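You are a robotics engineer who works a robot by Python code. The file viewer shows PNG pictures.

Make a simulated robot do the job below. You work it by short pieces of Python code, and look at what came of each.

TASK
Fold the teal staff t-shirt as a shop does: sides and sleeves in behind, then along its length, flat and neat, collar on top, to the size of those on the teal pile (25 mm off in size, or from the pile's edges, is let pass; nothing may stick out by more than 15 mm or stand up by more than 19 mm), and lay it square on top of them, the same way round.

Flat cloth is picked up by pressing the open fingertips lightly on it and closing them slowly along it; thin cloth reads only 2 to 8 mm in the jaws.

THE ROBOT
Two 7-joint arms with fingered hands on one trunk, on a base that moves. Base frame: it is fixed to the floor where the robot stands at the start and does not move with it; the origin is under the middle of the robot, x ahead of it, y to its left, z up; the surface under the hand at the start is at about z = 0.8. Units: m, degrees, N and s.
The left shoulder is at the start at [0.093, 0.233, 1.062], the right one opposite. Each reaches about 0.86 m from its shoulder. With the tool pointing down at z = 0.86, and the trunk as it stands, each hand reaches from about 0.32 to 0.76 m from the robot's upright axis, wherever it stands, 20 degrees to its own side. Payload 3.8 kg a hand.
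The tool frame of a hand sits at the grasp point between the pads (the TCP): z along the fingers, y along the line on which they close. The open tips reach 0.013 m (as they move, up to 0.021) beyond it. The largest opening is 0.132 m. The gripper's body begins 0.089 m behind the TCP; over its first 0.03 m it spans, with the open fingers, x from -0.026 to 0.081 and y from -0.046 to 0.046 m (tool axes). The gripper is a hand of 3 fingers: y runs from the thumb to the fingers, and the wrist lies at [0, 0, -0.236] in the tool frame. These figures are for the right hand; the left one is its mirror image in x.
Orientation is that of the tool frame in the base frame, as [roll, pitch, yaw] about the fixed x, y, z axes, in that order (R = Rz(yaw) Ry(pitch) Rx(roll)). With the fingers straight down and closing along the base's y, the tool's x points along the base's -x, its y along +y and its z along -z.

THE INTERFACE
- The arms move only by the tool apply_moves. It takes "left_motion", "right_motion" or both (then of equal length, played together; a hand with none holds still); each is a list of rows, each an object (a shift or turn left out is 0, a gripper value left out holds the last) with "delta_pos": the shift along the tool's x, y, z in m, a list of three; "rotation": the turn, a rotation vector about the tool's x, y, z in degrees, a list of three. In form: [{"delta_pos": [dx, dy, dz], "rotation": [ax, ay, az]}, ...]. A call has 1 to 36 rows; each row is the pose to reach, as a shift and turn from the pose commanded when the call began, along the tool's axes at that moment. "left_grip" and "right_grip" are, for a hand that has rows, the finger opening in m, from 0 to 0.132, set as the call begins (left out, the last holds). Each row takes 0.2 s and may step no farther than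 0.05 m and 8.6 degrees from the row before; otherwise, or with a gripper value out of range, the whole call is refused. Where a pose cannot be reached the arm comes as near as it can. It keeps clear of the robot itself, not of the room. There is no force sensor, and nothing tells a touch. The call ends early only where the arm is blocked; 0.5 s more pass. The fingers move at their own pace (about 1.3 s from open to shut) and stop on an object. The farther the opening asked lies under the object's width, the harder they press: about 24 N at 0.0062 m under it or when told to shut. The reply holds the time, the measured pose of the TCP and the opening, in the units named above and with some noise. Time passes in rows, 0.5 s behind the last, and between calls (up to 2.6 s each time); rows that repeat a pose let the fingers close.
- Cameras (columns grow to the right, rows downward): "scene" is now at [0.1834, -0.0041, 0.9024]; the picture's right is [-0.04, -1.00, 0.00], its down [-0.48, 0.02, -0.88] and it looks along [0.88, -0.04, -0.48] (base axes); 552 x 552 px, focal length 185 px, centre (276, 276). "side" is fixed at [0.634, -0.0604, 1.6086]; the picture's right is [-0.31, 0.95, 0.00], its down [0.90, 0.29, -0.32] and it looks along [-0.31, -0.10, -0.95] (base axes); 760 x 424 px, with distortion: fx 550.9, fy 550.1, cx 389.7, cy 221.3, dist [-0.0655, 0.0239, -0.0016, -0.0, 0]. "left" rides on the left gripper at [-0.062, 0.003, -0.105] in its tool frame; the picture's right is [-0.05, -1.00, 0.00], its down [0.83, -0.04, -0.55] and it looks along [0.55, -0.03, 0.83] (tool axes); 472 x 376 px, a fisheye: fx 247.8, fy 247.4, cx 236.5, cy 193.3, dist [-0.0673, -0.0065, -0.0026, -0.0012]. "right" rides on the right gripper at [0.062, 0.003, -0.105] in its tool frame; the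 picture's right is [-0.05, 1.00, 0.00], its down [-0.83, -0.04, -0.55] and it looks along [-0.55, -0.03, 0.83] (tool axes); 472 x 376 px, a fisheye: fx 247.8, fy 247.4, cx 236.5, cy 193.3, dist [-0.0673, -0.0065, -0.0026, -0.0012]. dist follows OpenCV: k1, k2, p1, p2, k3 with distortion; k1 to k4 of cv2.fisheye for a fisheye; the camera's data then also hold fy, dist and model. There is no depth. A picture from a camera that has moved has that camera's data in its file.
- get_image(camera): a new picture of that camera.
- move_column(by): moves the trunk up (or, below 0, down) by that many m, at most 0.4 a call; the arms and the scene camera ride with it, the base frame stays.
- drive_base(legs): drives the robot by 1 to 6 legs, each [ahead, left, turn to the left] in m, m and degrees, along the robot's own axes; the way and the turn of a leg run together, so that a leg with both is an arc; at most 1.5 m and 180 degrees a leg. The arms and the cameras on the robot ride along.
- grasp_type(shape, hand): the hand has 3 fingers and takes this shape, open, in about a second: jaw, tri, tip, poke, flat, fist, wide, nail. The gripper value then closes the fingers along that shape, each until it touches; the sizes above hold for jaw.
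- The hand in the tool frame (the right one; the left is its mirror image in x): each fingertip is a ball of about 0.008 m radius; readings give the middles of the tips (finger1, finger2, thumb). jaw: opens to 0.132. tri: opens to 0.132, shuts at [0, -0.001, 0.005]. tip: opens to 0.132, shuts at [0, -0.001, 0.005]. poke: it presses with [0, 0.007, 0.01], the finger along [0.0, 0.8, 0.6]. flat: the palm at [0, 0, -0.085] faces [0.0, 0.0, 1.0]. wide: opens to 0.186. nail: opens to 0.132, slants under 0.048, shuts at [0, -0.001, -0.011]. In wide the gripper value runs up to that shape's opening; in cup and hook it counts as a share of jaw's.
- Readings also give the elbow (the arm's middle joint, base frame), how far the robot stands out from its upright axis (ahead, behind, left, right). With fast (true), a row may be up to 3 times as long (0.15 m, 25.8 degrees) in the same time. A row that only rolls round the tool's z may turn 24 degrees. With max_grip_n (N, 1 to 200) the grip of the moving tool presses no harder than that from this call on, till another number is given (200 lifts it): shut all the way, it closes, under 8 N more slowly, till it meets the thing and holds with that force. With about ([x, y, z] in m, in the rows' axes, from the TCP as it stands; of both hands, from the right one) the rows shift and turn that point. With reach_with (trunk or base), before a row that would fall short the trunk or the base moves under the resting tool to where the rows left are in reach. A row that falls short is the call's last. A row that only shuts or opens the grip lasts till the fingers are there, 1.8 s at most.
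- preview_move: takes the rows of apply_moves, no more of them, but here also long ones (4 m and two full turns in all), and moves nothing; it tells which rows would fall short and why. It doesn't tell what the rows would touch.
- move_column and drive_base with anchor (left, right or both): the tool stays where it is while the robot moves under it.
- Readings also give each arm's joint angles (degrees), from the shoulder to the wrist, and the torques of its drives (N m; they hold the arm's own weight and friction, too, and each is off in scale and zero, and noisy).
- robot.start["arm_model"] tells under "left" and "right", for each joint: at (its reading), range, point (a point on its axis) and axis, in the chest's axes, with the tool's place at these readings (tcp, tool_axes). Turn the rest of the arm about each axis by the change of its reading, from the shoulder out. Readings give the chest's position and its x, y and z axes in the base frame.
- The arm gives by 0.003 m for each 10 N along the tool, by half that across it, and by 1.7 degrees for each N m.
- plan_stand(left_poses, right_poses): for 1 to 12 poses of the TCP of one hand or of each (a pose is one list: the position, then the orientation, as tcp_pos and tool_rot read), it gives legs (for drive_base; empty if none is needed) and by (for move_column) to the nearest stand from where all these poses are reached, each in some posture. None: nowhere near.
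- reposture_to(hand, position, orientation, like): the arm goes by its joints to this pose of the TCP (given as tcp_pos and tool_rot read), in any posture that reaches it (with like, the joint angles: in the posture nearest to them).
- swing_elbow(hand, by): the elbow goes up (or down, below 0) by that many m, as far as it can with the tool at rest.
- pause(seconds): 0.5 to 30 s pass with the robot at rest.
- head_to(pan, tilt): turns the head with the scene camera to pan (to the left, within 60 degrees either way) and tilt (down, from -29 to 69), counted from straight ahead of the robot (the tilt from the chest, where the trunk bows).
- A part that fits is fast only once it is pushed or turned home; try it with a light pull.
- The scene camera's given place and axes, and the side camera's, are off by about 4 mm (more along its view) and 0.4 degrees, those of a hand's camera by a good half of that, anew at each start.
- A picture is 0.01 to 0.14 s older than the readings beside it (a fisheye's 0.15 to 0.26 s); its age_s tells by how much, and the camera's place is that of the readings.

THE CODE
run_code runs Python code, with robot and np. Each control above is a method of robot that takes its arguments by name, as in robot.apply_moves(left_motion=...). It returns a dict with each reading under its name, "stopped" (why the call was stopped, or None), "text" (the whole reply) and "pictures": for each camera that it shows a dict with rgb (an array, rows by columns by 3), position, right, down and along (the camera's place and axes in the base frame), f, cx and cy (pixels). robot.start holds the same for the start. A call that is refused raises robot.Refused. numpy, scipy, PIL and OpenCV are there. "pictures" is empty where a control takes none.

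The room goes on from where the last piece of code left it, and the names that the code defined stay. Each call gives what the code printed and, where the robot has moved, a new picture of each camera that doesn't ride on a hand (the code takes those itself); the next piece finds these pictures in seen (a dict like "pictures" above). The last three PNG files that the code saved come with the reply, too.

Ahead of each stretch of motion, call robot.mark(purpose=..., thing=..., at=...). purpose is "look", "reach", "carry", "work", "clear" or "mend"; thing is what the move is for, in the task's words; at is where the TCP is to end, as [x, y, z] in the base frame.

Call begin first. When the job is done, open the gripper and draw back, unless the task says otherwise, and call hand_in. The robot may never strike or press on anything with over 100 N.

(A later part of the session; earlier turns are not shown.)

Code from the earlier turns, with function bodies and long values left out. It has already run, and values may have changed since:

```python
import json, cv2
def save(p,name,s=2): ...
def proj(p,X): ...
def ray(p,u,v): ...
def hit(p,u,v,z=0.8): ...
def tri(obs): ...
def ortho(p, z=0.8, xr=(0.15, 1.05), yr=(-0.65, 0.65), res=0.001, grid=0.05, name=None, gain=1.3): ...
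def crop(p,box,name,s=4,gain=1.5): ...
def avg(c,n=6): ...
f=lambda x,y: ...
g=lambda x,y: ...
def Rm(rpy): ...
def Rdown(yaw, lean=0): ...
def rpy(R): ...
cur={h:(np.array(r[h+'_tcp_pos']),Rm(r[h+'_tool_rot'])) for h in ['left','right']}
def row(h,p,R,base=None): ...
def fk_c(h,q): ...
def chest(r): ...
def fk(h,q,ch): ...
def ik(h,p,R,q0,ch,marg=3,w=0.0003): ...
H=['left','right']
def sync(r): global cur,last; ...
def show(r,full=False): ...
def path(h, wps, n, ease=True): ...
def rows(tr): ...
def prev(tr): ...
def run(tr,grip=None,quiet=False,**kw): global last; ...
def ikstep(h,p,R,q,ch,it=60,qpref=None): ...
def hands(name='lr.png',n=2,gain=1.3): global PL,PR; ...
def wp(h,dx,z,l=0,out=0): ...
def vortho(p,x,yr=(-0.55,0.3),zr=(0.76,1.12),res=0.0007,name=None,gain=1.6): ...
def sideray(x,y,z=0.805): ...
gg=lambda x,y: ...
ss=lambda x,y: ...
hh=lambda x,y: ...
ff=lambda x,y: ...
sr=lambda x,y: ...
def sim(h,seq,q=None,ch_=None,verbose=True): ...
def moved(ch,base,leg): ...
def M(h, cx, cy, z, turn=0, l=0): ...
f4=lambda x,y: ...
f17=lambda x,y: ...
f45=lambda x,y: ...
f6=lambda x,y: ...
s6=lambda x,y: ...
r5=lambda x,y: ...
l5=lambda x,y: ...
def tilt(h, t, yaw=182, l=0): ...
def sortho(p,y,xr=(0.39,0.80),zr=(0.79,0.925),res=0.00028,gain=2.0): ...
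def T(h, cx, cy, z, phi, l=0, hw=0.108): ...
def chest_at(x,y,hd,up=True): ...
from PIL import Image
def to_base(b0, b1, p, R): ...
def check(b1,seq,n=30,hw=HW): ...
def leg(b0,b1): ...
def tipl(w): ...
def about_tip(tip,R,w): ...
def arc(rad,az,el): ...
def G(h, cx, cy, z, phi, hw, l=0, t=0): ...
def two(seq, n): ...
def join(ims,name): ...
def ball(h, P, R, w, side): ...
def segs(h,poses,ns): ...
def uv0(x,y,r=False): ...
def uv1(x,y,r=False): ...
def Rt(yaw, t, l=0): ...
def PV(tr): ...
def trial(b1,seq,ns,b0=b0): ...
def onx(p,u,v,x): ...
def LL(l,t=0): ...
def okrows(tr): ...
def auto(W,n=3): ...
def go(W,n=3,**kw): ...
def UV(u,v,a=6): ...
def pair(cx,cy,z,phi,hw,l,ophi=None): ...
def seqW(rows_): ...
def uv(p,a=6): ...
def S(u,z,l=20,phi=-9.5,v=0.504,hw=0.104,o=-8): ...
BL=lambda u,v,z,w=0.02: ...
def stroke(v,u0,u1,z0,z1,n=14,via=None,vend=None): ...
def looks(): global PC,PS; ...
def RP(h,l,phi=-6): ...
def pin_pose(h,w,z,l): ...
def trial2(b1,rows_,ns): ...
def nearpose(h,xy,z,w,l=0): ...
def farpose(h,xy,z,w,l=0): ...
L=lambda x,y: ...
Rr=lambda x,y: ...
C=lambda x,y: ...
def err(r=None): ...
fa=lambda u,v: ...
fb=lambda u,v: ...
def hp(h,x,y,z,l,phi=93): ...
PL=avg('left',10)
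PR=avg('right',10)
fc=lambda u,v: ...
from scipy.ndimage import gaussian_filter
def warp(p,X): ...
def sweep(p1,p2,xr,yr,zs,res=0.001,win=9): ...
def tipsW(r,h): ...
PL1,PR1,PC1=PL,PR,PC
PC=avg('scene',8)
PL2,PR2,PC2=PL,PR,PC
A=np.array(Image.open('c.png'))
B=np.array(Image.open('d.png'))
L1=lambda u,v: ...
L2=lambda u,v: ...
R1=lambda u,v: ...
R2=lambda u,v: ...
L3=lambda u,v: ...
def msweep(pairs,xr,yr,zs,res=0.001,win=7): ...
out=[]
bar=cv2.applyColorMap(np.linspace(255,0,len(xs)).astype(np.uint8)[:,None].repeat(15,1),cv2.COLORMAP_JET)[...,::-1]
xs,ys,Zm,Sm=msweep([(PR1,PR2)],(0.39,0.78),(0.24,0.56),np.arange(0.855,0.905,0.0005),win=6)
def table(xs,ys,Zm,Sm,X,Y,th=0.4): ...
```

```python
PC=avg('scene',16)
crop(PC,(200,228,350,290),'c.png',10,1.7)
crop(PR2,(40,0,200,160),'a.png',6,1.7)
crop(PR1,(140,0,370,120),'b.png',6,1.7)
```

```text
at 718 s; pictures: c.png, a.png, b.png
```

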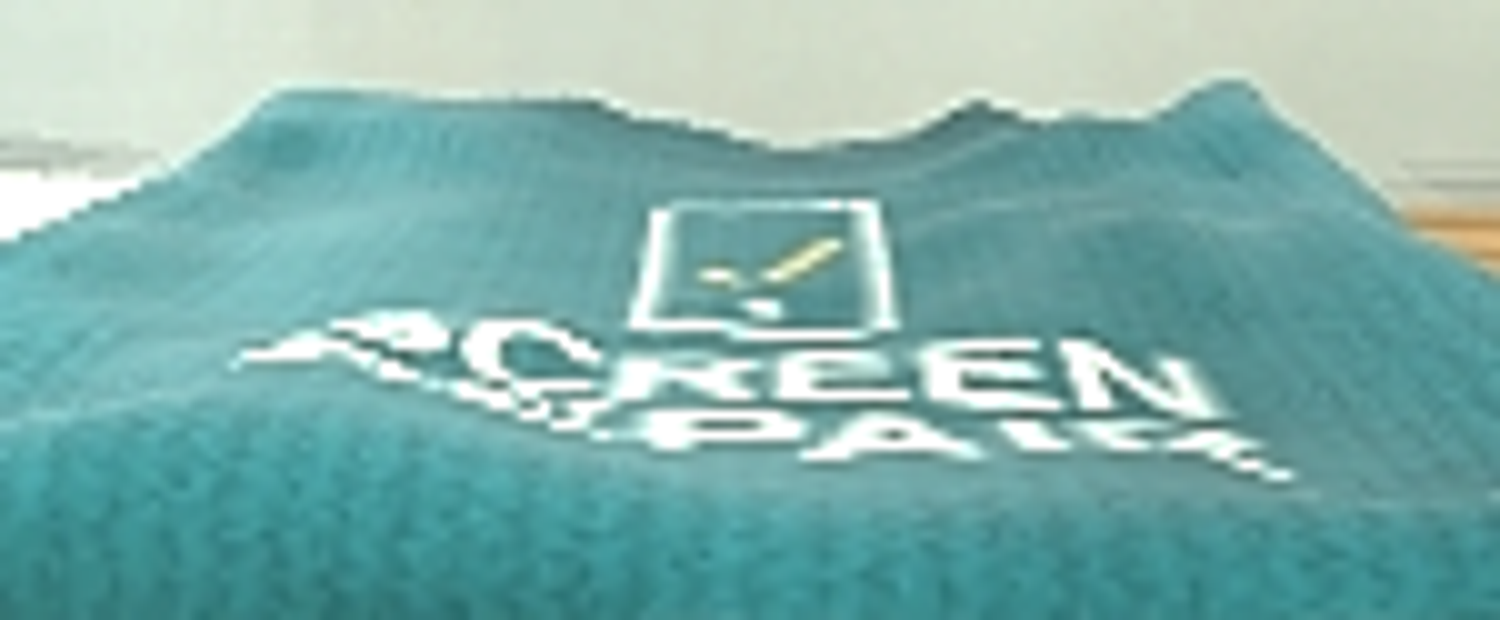

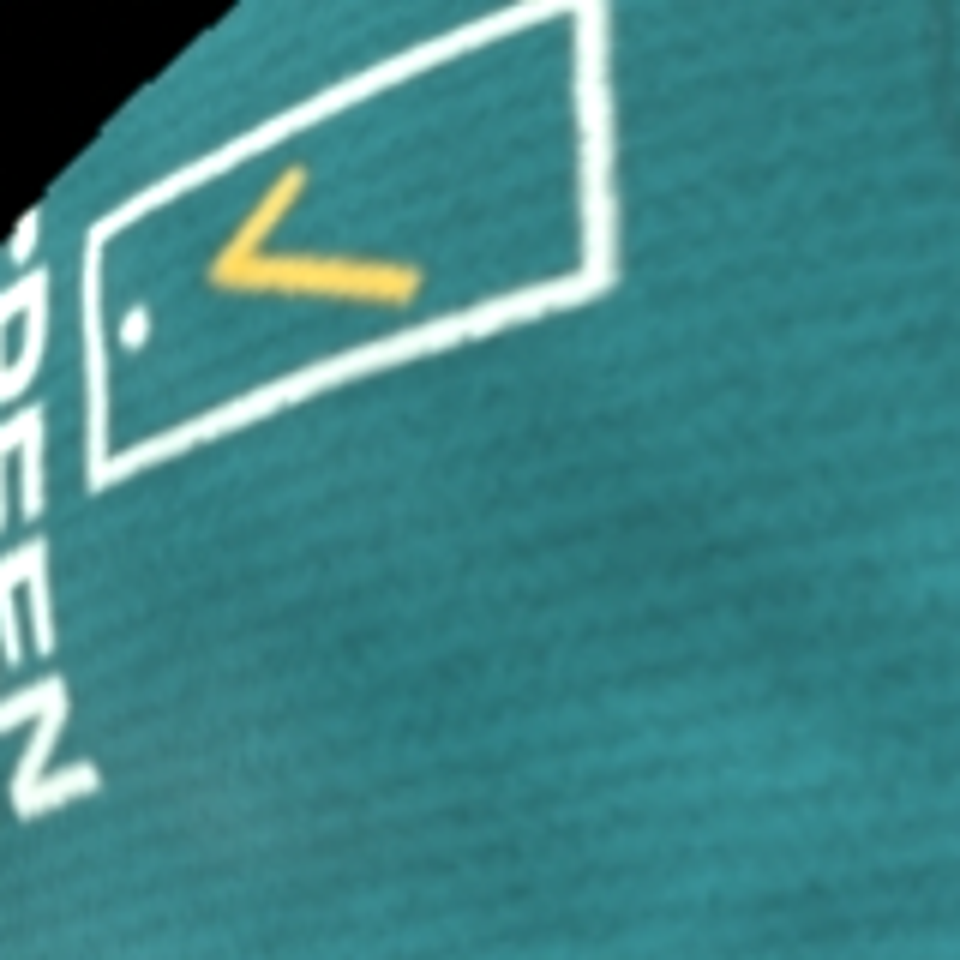

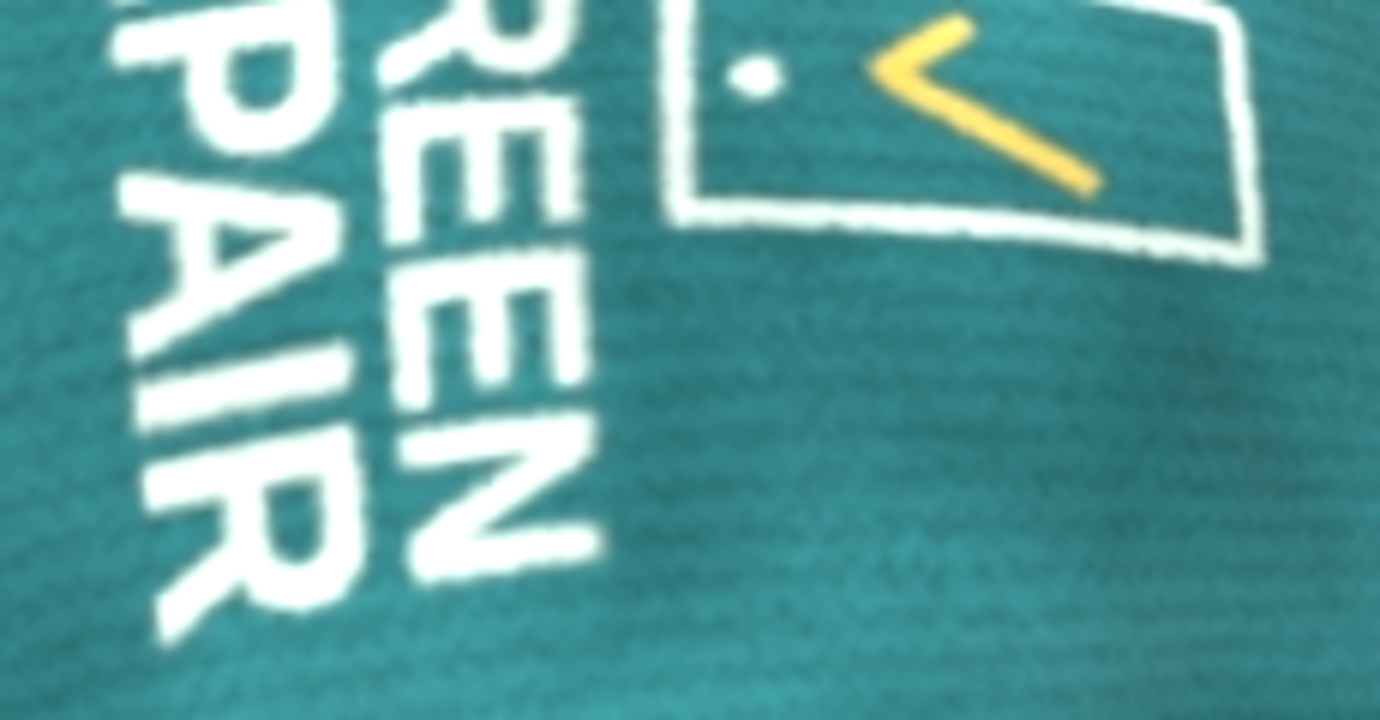

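```python
fc=lambda u,v:(PC,200+u/10-0.45,228+v/10-0.45)
fa=lambda u,v:(PR2,40+u/6-0.42,v/6-0.42)
fb=lambda u,v:(PR1,140+u/6-0.42,v/6-0.42)
for nm,a,b,c in [('TR',(602,280),(1253,255),(868,206)),('BR',(100,478),(682,213),(885,328)),('dot',(135,328),(755,77),(762,308)),('TL',(590,0),(1228,15),(660,208))]:
    X,e=tri([fa(*a),fb(*b)])
    print(nm,np.round(X,4),e,'scene on that x',np.round(onx(*fc(*c),X[0]),4))
for nm,c,x in [('Lsh',(300,88),0.68),('Lcollar',(590,97),0.70),('Rsh',(1235,78),0.68),('Rcollar',(985,100),0.69),('ridgeR',(1050,205),0.58),('Lbulb',(300,388),0.44),('S',(400,310),0.50),('R',(250,355),0.46)]:
    print(nm,np.round(onx(*fc(*c),x),4))
```

```text
TR [0.616 0.386 0.874] [0.0002, 0.0002] scene on that x [0.616 0.388 0.88 ]
BR [0.53  0.379 0.873] [0.0001, 0.0001] scene on that x [0.53  0.381 0.88 ]
dot [0.539 0.401 0.874] [0.0002, 0.0002] scene on that x [0.539 0.403 0.88 ]
TL [0.614 0.428 0.873] [0.0008, 0.0008] scene on that x [0.614 0.432 0.88 ]
Lsh [0.68  0.531 0.892]
Lcollar [0.7   0.462 0.887]
Rsh [0.68  0.305 0.898]
Rcollar [0.69  0.363 0.89 ]
ridgeR [0.58  0.352 0.89 ]
Lbulb [0.44  0.45  0.898]
S [0.5   0.455 0.89 ]
R [0.46  0.464 0.896]
at 718 s; pictures: none, as the robot has not moved
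```

```python
pn={'left':[0.665,0.512],'right':[0.674,0.303]}
robot.mark(purpose='work',thing='teal staff t-shirt (smooth the shoulders)',at=[0.69,0.513,0.881])
tr={h:segs(h,[nearpose(h,pn[h],0.895,0.012,0),nearpose(h,pn[h],0.879,0.012,0),nearpose(h,pn[h],0.8745,0.012,0)],[3,2,2]) for h in H}
print(PV(tr))
r=run(tr,grip=0.012)
hands('lr.png',2,1.4)
PC=avg('scene',6);crop(PC,(155,220,400,325),'sc.png',6,1.6)
```

```text
OK
t 720.4 stopped None base [0.0381, 0.3618, 0.6] chest [0.0731, 0.3634, 1.1029]
  left [0.6794, 0.5131, 0.8816] [180.0, 0.2, -86.7] w 0.0079 err [-0.1  0.3  0.4]
     q [119.8, 43.3, -99.2, 59.2, -69.1, 78.4, 40.5] tq [17.6, 4.72, 3.36, -1.5, 0.01, 0.11, -0.05] tips [[-0.012, 0.0074, 0.0042], [0.0123, 0.007, 0.0037], [-0.0003, -0.0093, 0.0018]]
  right [0.6891, 0.3035, 0.8797] [179.8, -0.2, 93.1] w 0.0091 err [ 0.6 -0.3  0.3]
     q [117.2, 30.6, -89.6, 46.8, -75.6, 83.6, -142.6] tq [15.46, 4.8, 5.34, -1.04, 0.11, 0.19, -0.03] tips [[0.0119, 0.0088, 0.0033], [-0.0113, 0.0101, 0.004], [0.0007, -0.0084, 0.0022]]
at 720 s; pictures: scene, side, lr.png, sc.png
```

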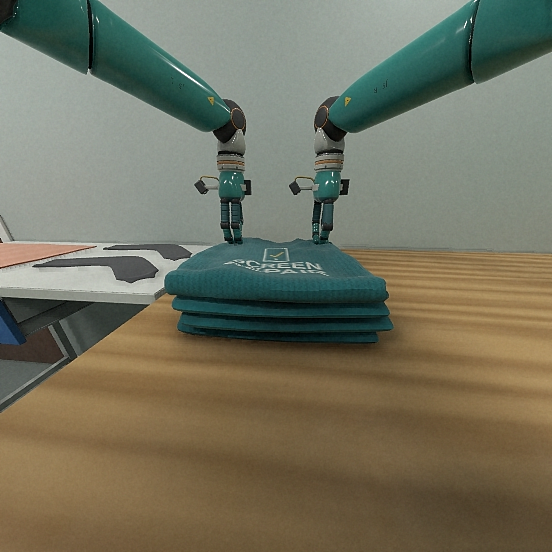

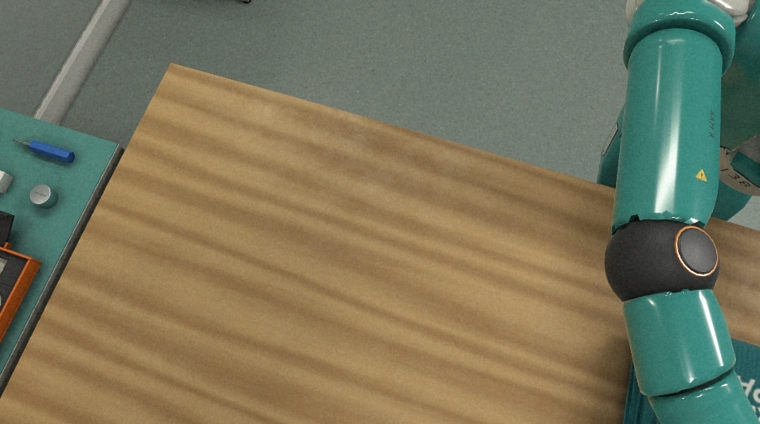

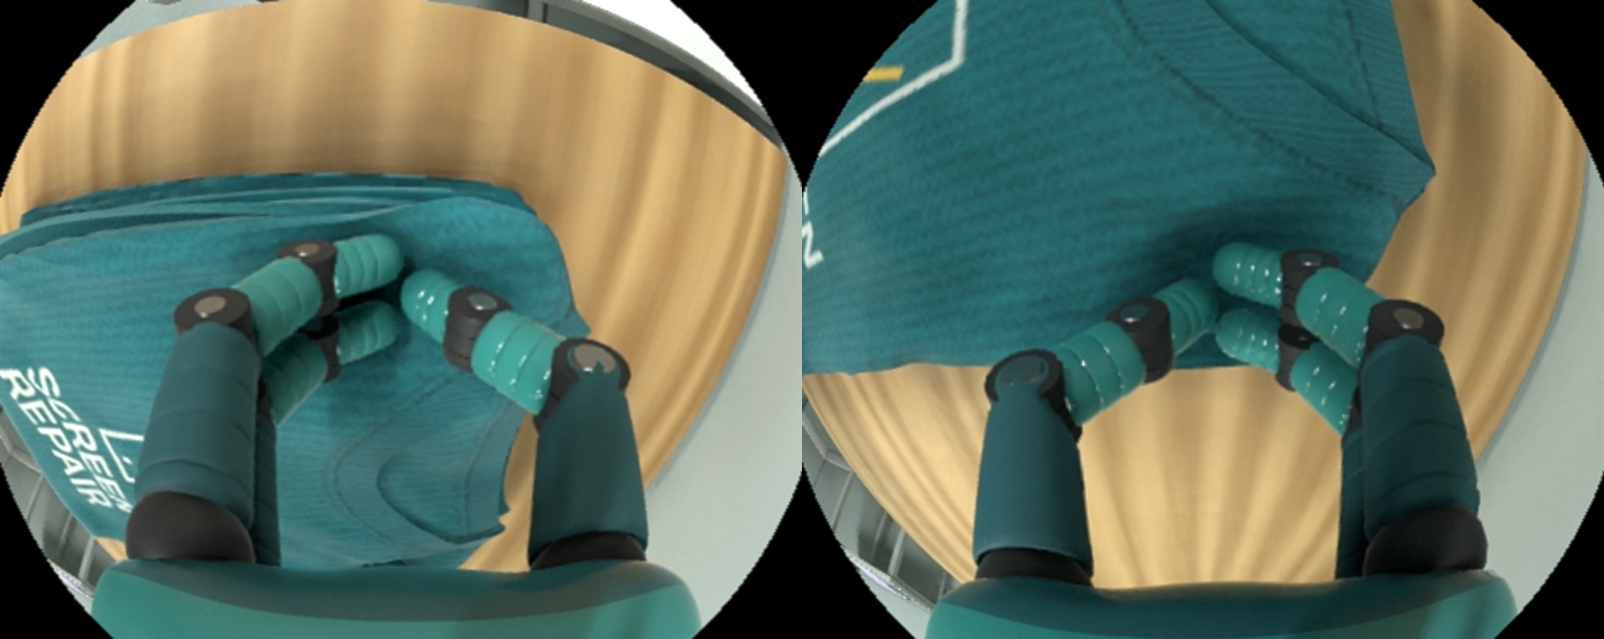

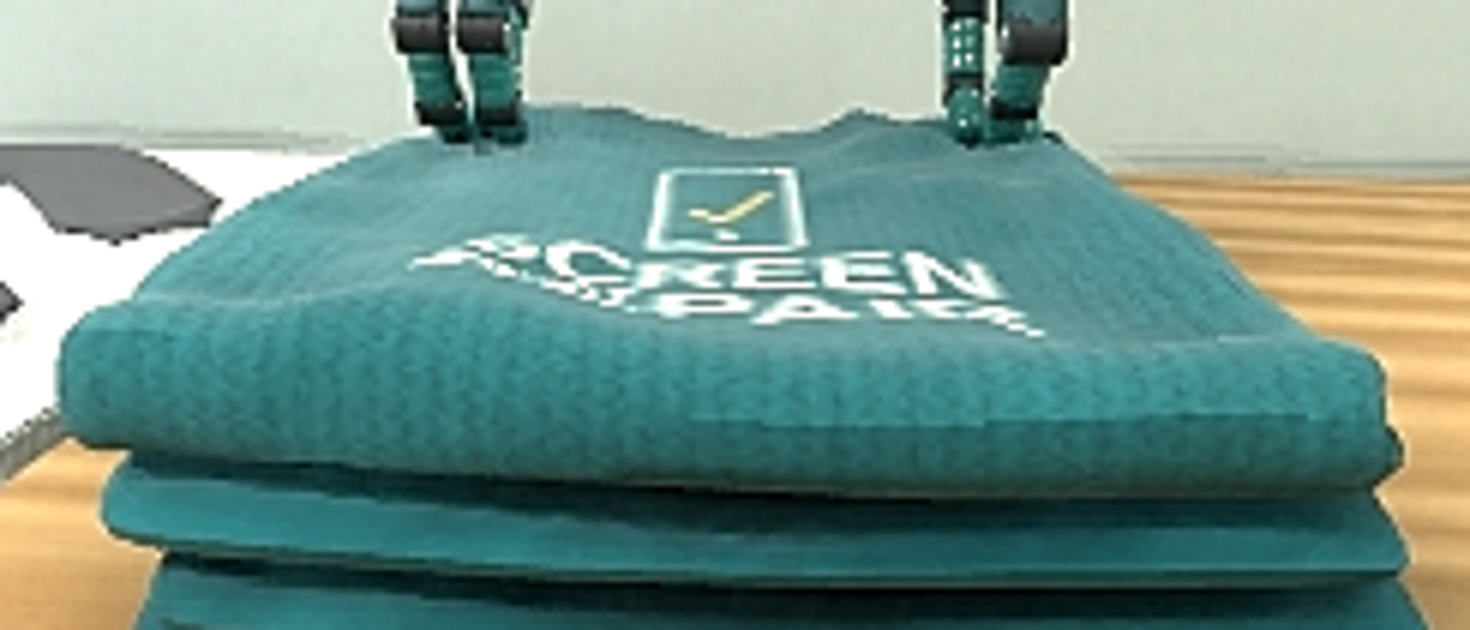

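```python
tr={h:[nearpose(h,pn[h],z,0.012,0) for z in (0.873,0.8715,0.8715)] for h in H}
r=run(tr)
```

```text
t 721.1 stopped None base [0.0381, 0.3618, 0.6] chest [0.0727, 0.3636, 1.1028]
  left [0.679, 0.5129, 0.8806] [-179.9, 0.2, -86.7] w 0.0081 err [-0.5  0.1  2.4]
     q [119.7, 43.3, -99.2, 59.3, -69.1, 78.2, 40.6] tq [16.01, 4.75, 3.34, -0.76, 0.07, 0.11, -0.04] tips [[-0.0115, 0.0096, 0.0047], [0.0117, 0.0082, 0.0035], [0.0005, -0.0096, 0.0035]]
  right [0.6885, 0.3037, 0.8782] [179.8, -0.2, 93.1] w 0.0095 err [ 0.  -0.1  1.8]
     q [117.0, 30.7, -89.6, 47.0, -75.7, 83.4, -142.4] tq [13.87, 4.65, 4.55, -0.75, 0.14, 0.08, 0.0] tips [[0.012, 0.0096, 0.004], [-0.0123, 0.0117, 0.0035], [0.0001, -0.0109, 0.0031]]
at 721 s; pictures: scene, side
```

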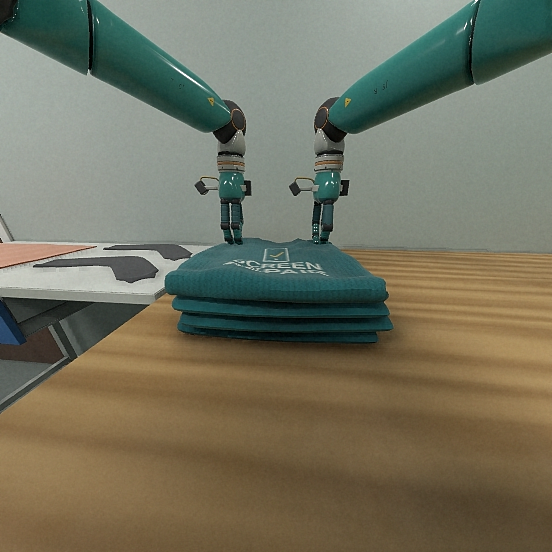

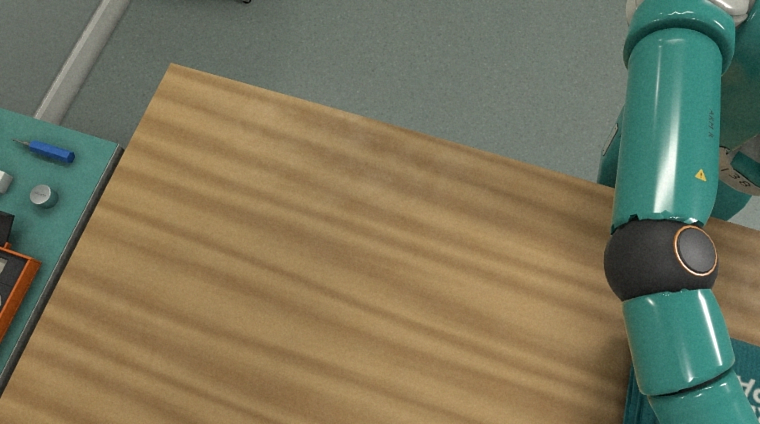

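```python
robot.mark(purpose='reach',thing='teal staff t-shirt (raised spots of the fold)',at=[0.455,0.462,0.935])
W={h:[(cur[h][0]+[0,0,0.008],cur[h][1]),(cur[h][0]+[-0.003,0,0.035],cur[h][1])] for h in H}
tr={h:segs(h,W[h],[1,2]) for h in H}
c0=dict(cur)
for h in H: cur[h]=tr[h][-1]
t2=auto({'left':[hp('left',0.62,0.50,0.94,0),hp('left',0.455,0.463,0.94,0)],'right':[hp('right',0.62,0.30,0.94,0),hp('right',0.455,0.290,0.94,0)]},6)
cur.update(c0)
tr={h:tr[h]+t2[h] for h in H}
s=PV(tr);print(okrows(tr),s)
if okrows(tr) and s=='OK':
    r=run(tr)
    PC=avg('scene',10);PS=avg('side',6)
    hands('lr.png',8,1.3)
    crop(PC,(155,220,400,325),'sc.png',6,1.6)
    PL3,PR3,PC3=PL,PR,PC
```

```text
True OK
t 723.6 stopped None base [0.0381, 0.3618, 0.6] chest [0.0731, 0.3636, 1.103]
  left [0.454, 0.4624, 0.9416] [-180.0, 0.1, -86.7] w 0.0119 err [-1.  -0.6  0.7]
     q [135.1, 60.8, -98.9, 118.5, -69.7, 72.9, 82.4] tq [12.95, 2.64, 4.61, -1.7, 0.1, 0.08, -0.12] tips [[-0.0124, 0.0143, 0.0059], [0.0122, 0.0143, 0.0049], [-0.0003, -0.0149, 0.0038]]
  right [0.4544, 0.2895, 0.9393] [179.7, 0.0, 93.0] w 0.0116 err [-0.6 -0.5  0.2]
     q [126.7, 58.1, -88.0, 117.5, -73.9, 79.2, -98.3] tq [11.48, 2.64, 7.65, -1.63, 0.11, 0.04, -0.11] tips [[0.0123, 0.014, 0.0056], [-0.0124, 0.0142, 0.005], [0.0003, -0.0151, 0.0039]]
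at 724 s; pictures: scene, side, lr.png, sc.png
```

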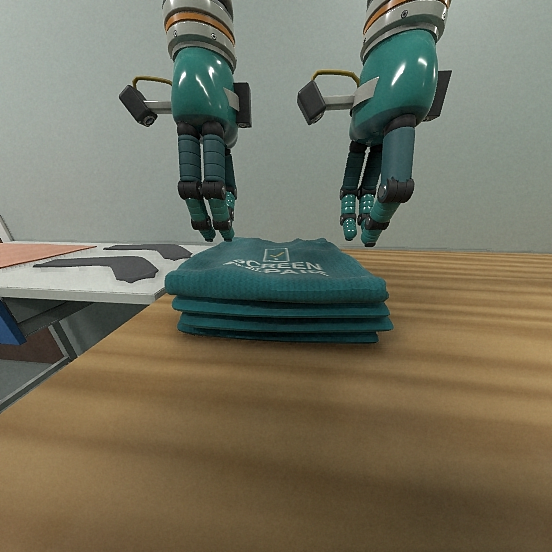

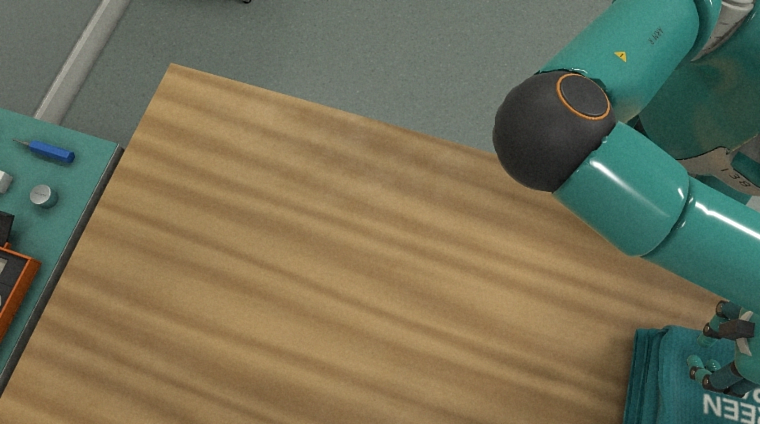

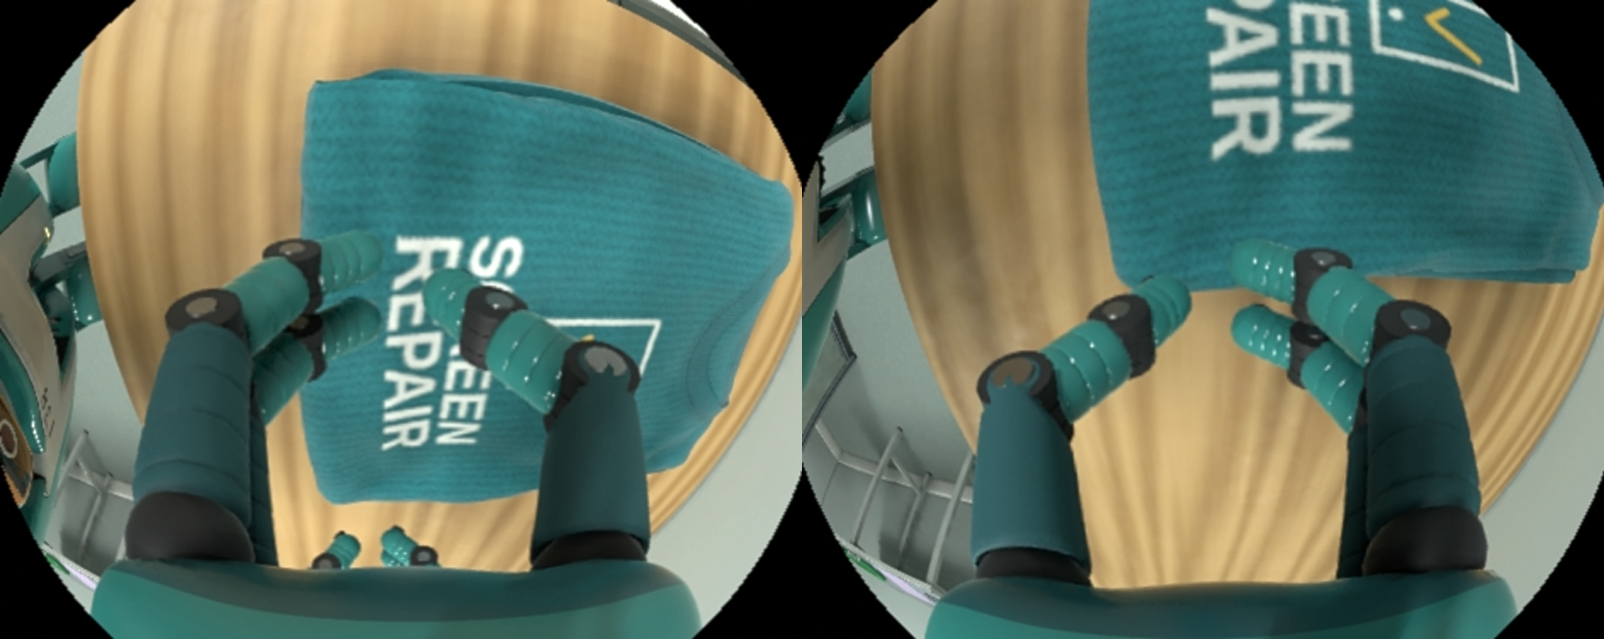

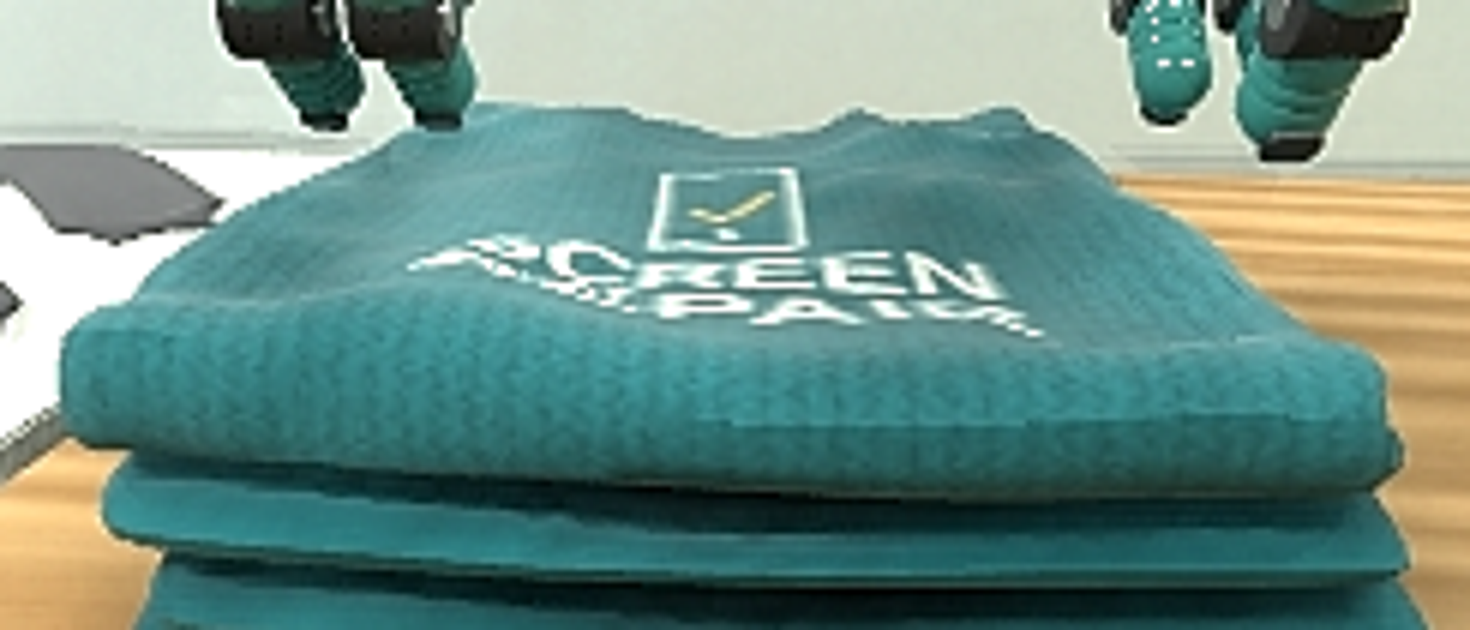

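```python
for prs in ([(PL1,PL3)],[(PL2,PL3)],[(PR1,PR3)]):
    xs,ys,Zm,Sm=msweep(prs,(0.39,0.70),(0.24,0.56),np.arange(0.86,0.905,0.0005),win=6)
    table(xs,ys,Zm,Sm,np.arange(0.56,0.405,-0.01),np.arange(0.53,0.26,-0.01),0.45)
```

```text
530  520  510  500  490  480  470  460  450  440  430  420  410  400  390  380  370  360  350  340  330  320  310  300  290  280  270
0.560   86   94   92   92   92   92    .    .    .    .    .    .    .    .   73    .    .    .    .    .    .    .    .    .    .    .    .
0.550   86   92   92   91   92   92    .    .    .   94    .    .    .    .    .    .    .    .    .    .    .    .    .    .    .    .    .
0.540   86   94   94   93   92   94    .    .  103   93    .    .    .    .    .    .    .    .    .    .    .    .    .    .    .    .    .
0.530   86   97   97   94   94   94   93  105  104   99   92    .    .    .    .    .    .    .    .    .    .    .    .    .    .    .    .
0.520   91   98   97   94   94   94   95    .  105  104  103    .    .    .    .    .   67   67   63   67   67    .    .    .    .    .    .
0.510   92   98   60   95   95   94    .   76   70    .    .    .    .    .    .   68   65   70   67    .    .    .    .    .    .    .    .
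0.500   92   96   98   97   95   92   84   74   70    .    .    .    .    .    .   68   63   70   66    .    .    .    .    .    .    .    .
0.490   92   95  100   99   98   95    .   72   70    .    .    .    .    .    .   67   63   68   66   60   64   61   60    .    .    .    .
0.480   89   95   99   99    .   97   86   78   72    .    .    .    .    .   64   62   66   65   60    .   66   62   60    .    .    .    .
0.470   90   95   96    .    .    .    .    .    .    .    .    .    .    .   67    .    .    .    .    .   68   63    .    .    .    .    .
0.460   89   95    .    .    .    .    .    .    .    .    .    .    .   92   74   74   71   66   60    .    .    .   60    .    .    .  104
0.450   89   92   95   95    .    .    .    .    .    .  102    .    .    .    .   74   74   69   60   71   71   69   66   60    .    .   80
0.440   92   92   95    .    .    .    .    .    .    .  105   97   86    .    .    .    .    .    .    .    .    .    .    .    .   78   74
0.430    .    .   95    .    .    .    .    .    .    .    .   98   86   73    .    .    .    .    .    .    .    .    .    .    .    .   82
0.420   75    .    .    .    .    .    .    .    .    .    .    .    .    .    .    .    .    .    .    .    .    .    .    .    .   87   79
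0.410   66    .    .    .    .    .    .    .    .    .    .    .    .    .    .    .    .    .    .    .    .    .    .    .    .   68   62
      530  520  510  500  490  480  470  460  450  440  430  420  410  400  390  380  370  360  350  340  330  320  310  300  290  280  270
0.560  101    .   70   61   60   60   60    .    .    .    .   89    .    .   76   75    .   89   88    .   66   68   70   79    .    .    .
0.550  105    .   64   61   63   65   66    .    .    .    .   88    .    .   73    .    .   79   88    .    .    .    .    .    .    .   88
0.540    .    .   63   63   64   63   66    .    .    .    .   88    .    .   75    .    .    .    .    .    .    .    .    .    .    .    .
0.530    .    .   62   63   63   62   61    .    .    .    .    .    .    .    .    .    .    .    .    .    .    .    .    .    .  100   99
0.520    .    .   63    .   66   60   60    .    .    .    .    .   60    .    .    .    .    .    .    .    .    .    .    .    .    .    .
0.510    .    .   71    .   70   65   60   78   77    .    .    .    .    .    .   89   97  102    .    .    .    .    .    .    .    .    .
0.500    .  105   80   79   72   61   60    .    .    .    .    .    .    .    .    .    .    .    .    .    .    .    .    .    .    .    .
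0.490    .  104   79    .   72   60   60    .    .    .    .    .    .    .    .   74    .    .    .    .    .    .    .    .    .    .    .
0.480  101  100  102  102   73   65   60    .    .    .    .    .    .    .    .    .    .    .    .    .    .   79    .    .    .   88    .
0.470  101  103  102  101   74   74   66    .    .    .    .   67    .    .    .    .    .    .    .    .    .    .   69    .    .  102    .
0.460  102  103  101  100   75   74   73    .    .    .    .    .    .    .    .    .    .    .  101    .    .    .    .    .    .    .    .
0.450    .    .    .    .   75   73    .    .    .    .    .    .    .    .    .    .    .    .    .    .    .  100   94    .    .    .   99
0.440    .    .    .    .   73    .    .    .    .    .    .    .    .   91    .    .    .    .    .    .    .    .    .    .    .    .    .
0.430    .    .    .    .    .    .   62   60   93    .    .    .   89   89   89    .    .    .    .    .    .    .    .    .   74   73    .
0.420   83    .    .   70   68   61   60    .   97    .    .    .   88   89   89  103  103  105  105  105    .    .    .   83   82   81   91
0.410   86    .   82   82   81   81    .    .  103  103   80   79  103  105   76  103    .   87   75   76   75   94   95   95   96   96   97
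      530  520  510  500  490  480  470  460  450  440  430  420  410  400  390  380  370  360  350  340  330  320  310  300  290  280  270
0.560    .    .    .    .    .    .    .    .   60   60   60   60   60   60   63   74   76   77   61   60   61   60   60   60   61   61    .
0.550    .    .    .    .    .    .    .    .    .   63   73   79   91   60   65   74   60   60   60   60   60   60   60   60   63   63   60
0.540    .    .    .    .    .    .    .    .    .   71   91   98  105   60   60   69   60   60   60   60   60   60   60   60   60   63   64
0.530    .    .    .    .    .    .    .    .    .    .  104  105  105    .   60   60   60   60   60   60   60   60   60   60   60   86   67
0.520    .    .    .    .    .    .    .    .    .    .    .  105    .    .   60   60   60   60   60   60   60   60   60   60   60    .    .
0.510    .    .    .    .    .    .    .    .    .    .    .    .    .    .   60   60   60   60   60   60   60   60   60   60   60    .    .
0.500    .    .    .    .    .    .    .    .    .    .    .    .    .    .   60   60   60   99   60   60   60   60   60   60   60   60   95
0.490    .    .    .    .    .    .    .    .    .    .    .    .    .    .   60   60   60   60   60   60   60   60   60   60   60   60   95
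0.480    .    .    .    .    .    .    .    .    .    .    .    .    .    .   60   60   60   60   60   60   60   60   60   60   60    .    .
0.470    .    .    .    .    .    .    .    .    .    .    .    .    .    .   60   60   60   72   71   60   60   60   60   60   60   60    .
0.460    .    .    .    .    .    .    .    .    .    .    .    .    .    .    .   60   60   60   60   60   60   60   60   60   60   60   60
0.450    .    .    .    .    .    .    .    .    .    .    .    .    .    .    .   60   60   60   61   60   60   60   60   60   60   60   60
0.440    .    .    .    .    .    .    .    .    .    .    .    .    .    .    .   64   64   64   64   63   61   60   60   60   60   60   60
0.430    .    .    .    .    .    .    .    .    .    .    .    .    .    .    .   66   66   67   67   66   63   63   61   61   61   62   60
0.420    .    .    .    .    .    .    .    .    .    .    .    .    .    .    .   70   70   67   66   66   63   61   61   60   60   60   60
0.410    .    .    .    .    .    .    .    .    .    .    .    .    .    .    .    .    .    .   60   60   60    .    .    .    .    .    .
at 724 s; pictures: none, as the robot has not moved
```

```python
pn={'left':[0.432,0.461],'right':[0.433,0.288]}
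robot.mark(purpose='work',thing='teal staff t-shirt (pat the fold flat)',at=[0.45,0.462,0.881])
tr={h:segs(h,[nearpose(h,pn[h],0.905,0.02,0),nearpose(h,pn[h],0.882,0.02,0),nearpose(h,pn[h],0.876,0.02,0)],[2,3,2]) for h in H}
print(PV(tr))
r=run(tr,grip=0.02)
hands('lr.png',2,1.4)
PC=avg('scene',6);crop(PC,(155,220,400,325),'sc.png',6,1.6)
```

```text
OK
t 725.4 stopped None base [0.0381, 0.3618, 0.6] chest [0.073, 0.3636, 1.1028]
  left [0.4491, 0.4606, 0.8837] [179.7, 0.0, -86.7] w 0.0197 err [-1.4 -1.4  1. ]
     q [129.3, 58.2, -101.7, 120.3, -77.4, 67.6, 86.4] tq [12.33, 3.78, 3.99, -0.36, 0.03, 0.15, -0.01] tips [[-0.0117, 0.0181, 0.0051], [0.012, 0.0167, 0.0049], [-0.0003, -0.0189, 0.0049]]
  right [0.4505, 0.2896, 0.8816] [179.9, 0.0, 93.0] w 0.02 err [-1.   0.6  0.7]
     q [120.8, 56.0, -90.9, 119.2, -81.6, 74.8, -95.4] tq [10.82, 2.76, 7.06, -0.81, 0.03, -0.02, -0.04] tips [[0.0118, 0.0178, 0.0047], [-0.0117, 0.0177, 0.005], [0.0001, -0.0187, 0.0034]]
at 726 s; pictures: scene, side, lr.png, sc.png
```

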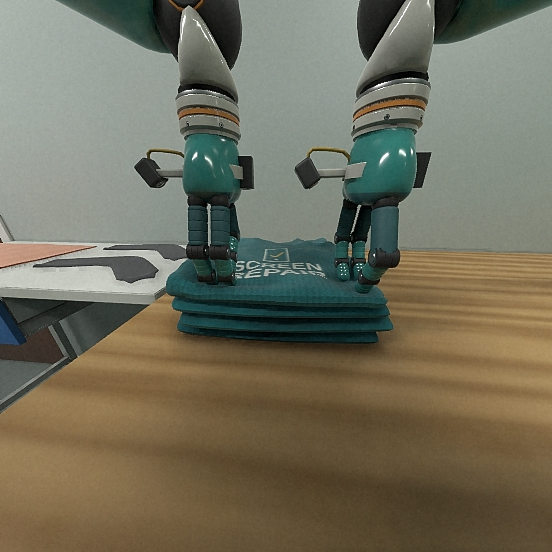

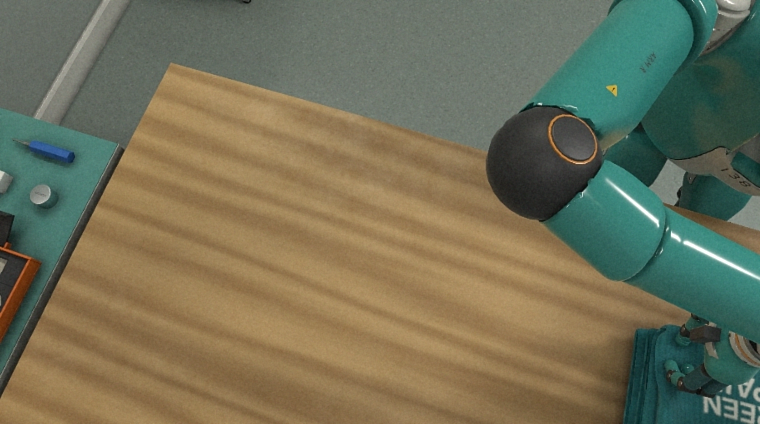

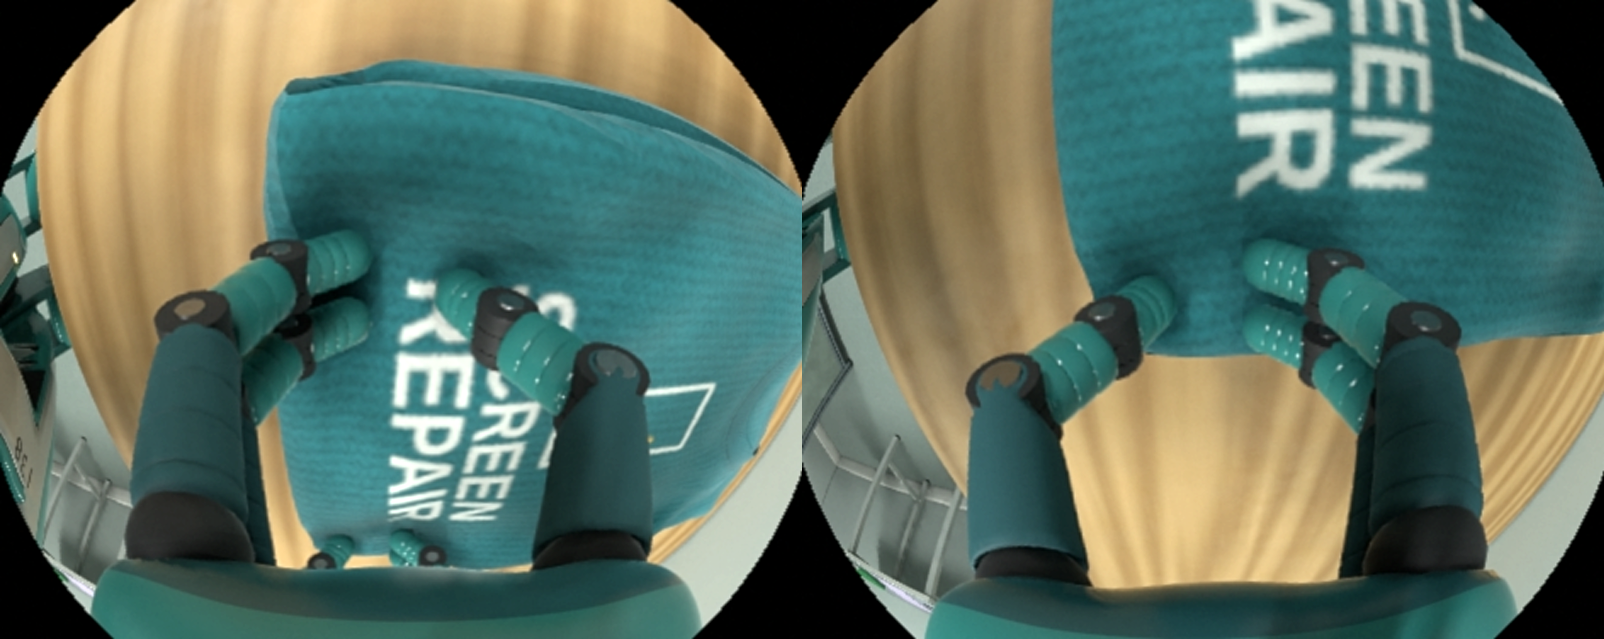

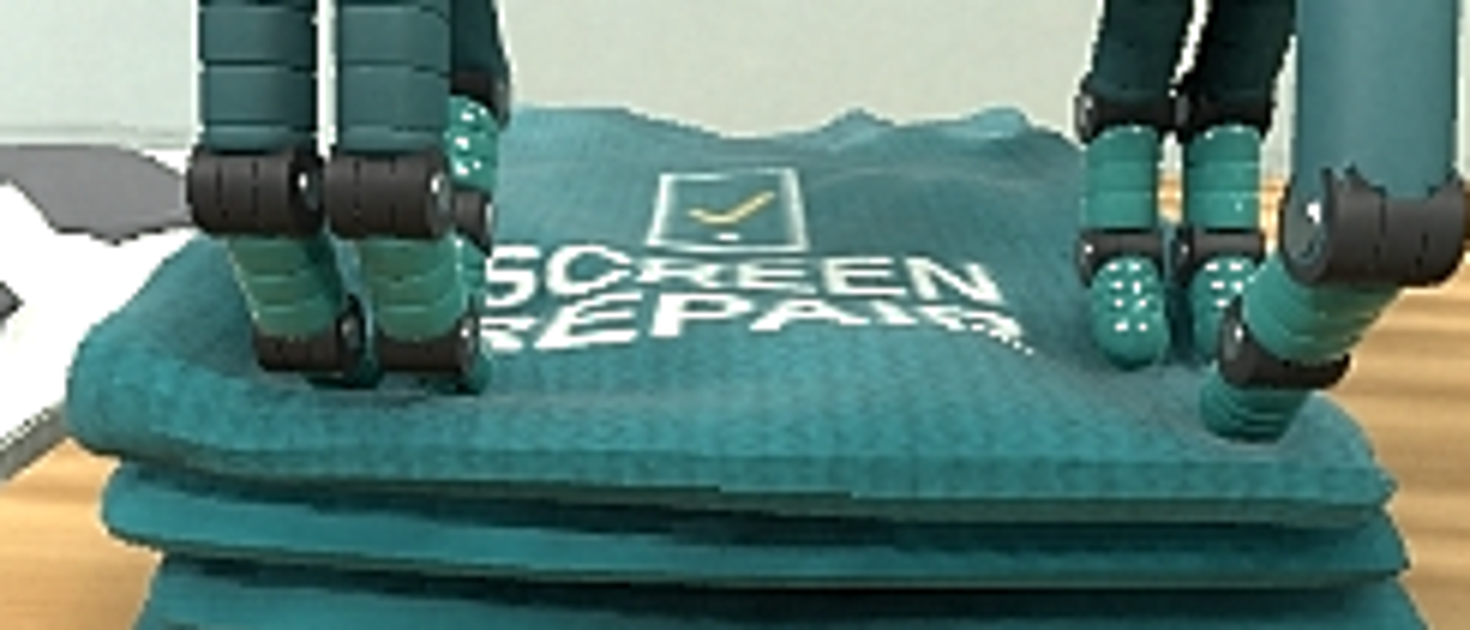

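```python
tr={h:[nearpose(h,pn[h],z,0.02,0) for z in (0.8745,0.874,0.874)] for h in H}
r=run(tr)
pn2={'left':[0.430,0.505],'right':[0.432,0.350]}
robot.mark(purpose='reach',thing='teal staff t-shirt (next spots of the fold)',at=[0.448,0.506,0.93])
tr={h:segs(h,[nearpose(h,pn[h],0.882,0.02,0),nearpose(h,pn[h],0.905,0.02,0),nearpose(h,(np.array(pn[h])+pn2[h])/2,0.925,0.02,0),nearpose(h,pn2[h],0.928,0.02,0)],[2,2,1,1]) for h in H}
s=PV(tr);print(s)
if s=='OK':
    r=run(tr)
    PC=avg('scene',10);crop(PC,(155,220,400,325),'sc.png',6,1.6)
    hands('lr.png',2,1.4)
```

```text
t 726.6 stopped None base [0.0381, 0.3618, 0.6] chest [0.0729, 0.3636, 1.1028]
  left [0.4492, 0.4606, 0.8829] [179.7, 0.0, -86.6] w 0.02 err [-1.3 -1.4  2.2]
     q [129.2, 58.1, -101.7, 120.3, -77.5, 67.5, 86.5] tq [11.78, 2.79, 3.44, -0.54, 0.1, 0.12, -0.07] tips [[-0.0117, 0.0181, 0.0051], [0.012, 0.0167, 0.0049], [-0.0003, -0.0189, 0.0049]]
  right [0.4501, 0.2894, 0.8804] [179.8, 0.0, 93.0] w 0.0196 err [-1.4  0.4  1.5]
     q [120.7, 55.9, -90.9, 119.3, -81.8, 74.7, -95.3] tq [10.4, 2.68, 6.25, -0.87, 0.05, -0.08, -0.03] tips [[0.0118, 0.0178, 0.0047], [-0.0117, 0.0177, 0.005], [0.0001, -0.0187, 0.0034]]
OK
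t 728.3 stopped None base [0.0381, 0.3618, 0.6] chest [0.0734, 0.3635, 1.1031]
  left [0.4472, 0.5058, 0.935] [179.8, 0.0, -86.8] w 0.019 err [-1.3 -0.2  0.3]
     q [134.2, 68.7, -100.5, 123.2, -71.5, 72.8, 79.1] tq [12.16, 2.91, 4.58, -1.13, 0.14, 0.24, -0.1] tips [[-0.012, 0.0179, 0.0061], [0.0122, 0.0182, 0.0047], [-0.0003, -0.0189, 0.0049]]
  right [0.449, 0.3526, 0.9327] [-180.0, 0.1, 93.0] w 0.0187 err [-1.5  1.6 -0.2]
     q [127.7, 46.7, -87.3, 111.2, -74.0, 78.8, -93.1] tq [11.99, 4.17, 8.4, -1.23, -0.03, 0.02, -0.01] tips [[0.0118, 0.0178, 0.0047], [-0.0117, 0.0177, 0.005], [0.0001, -0.0187, 0.0034]]
at 728 s; pictures: scene, side, sc.png, lr.png
```

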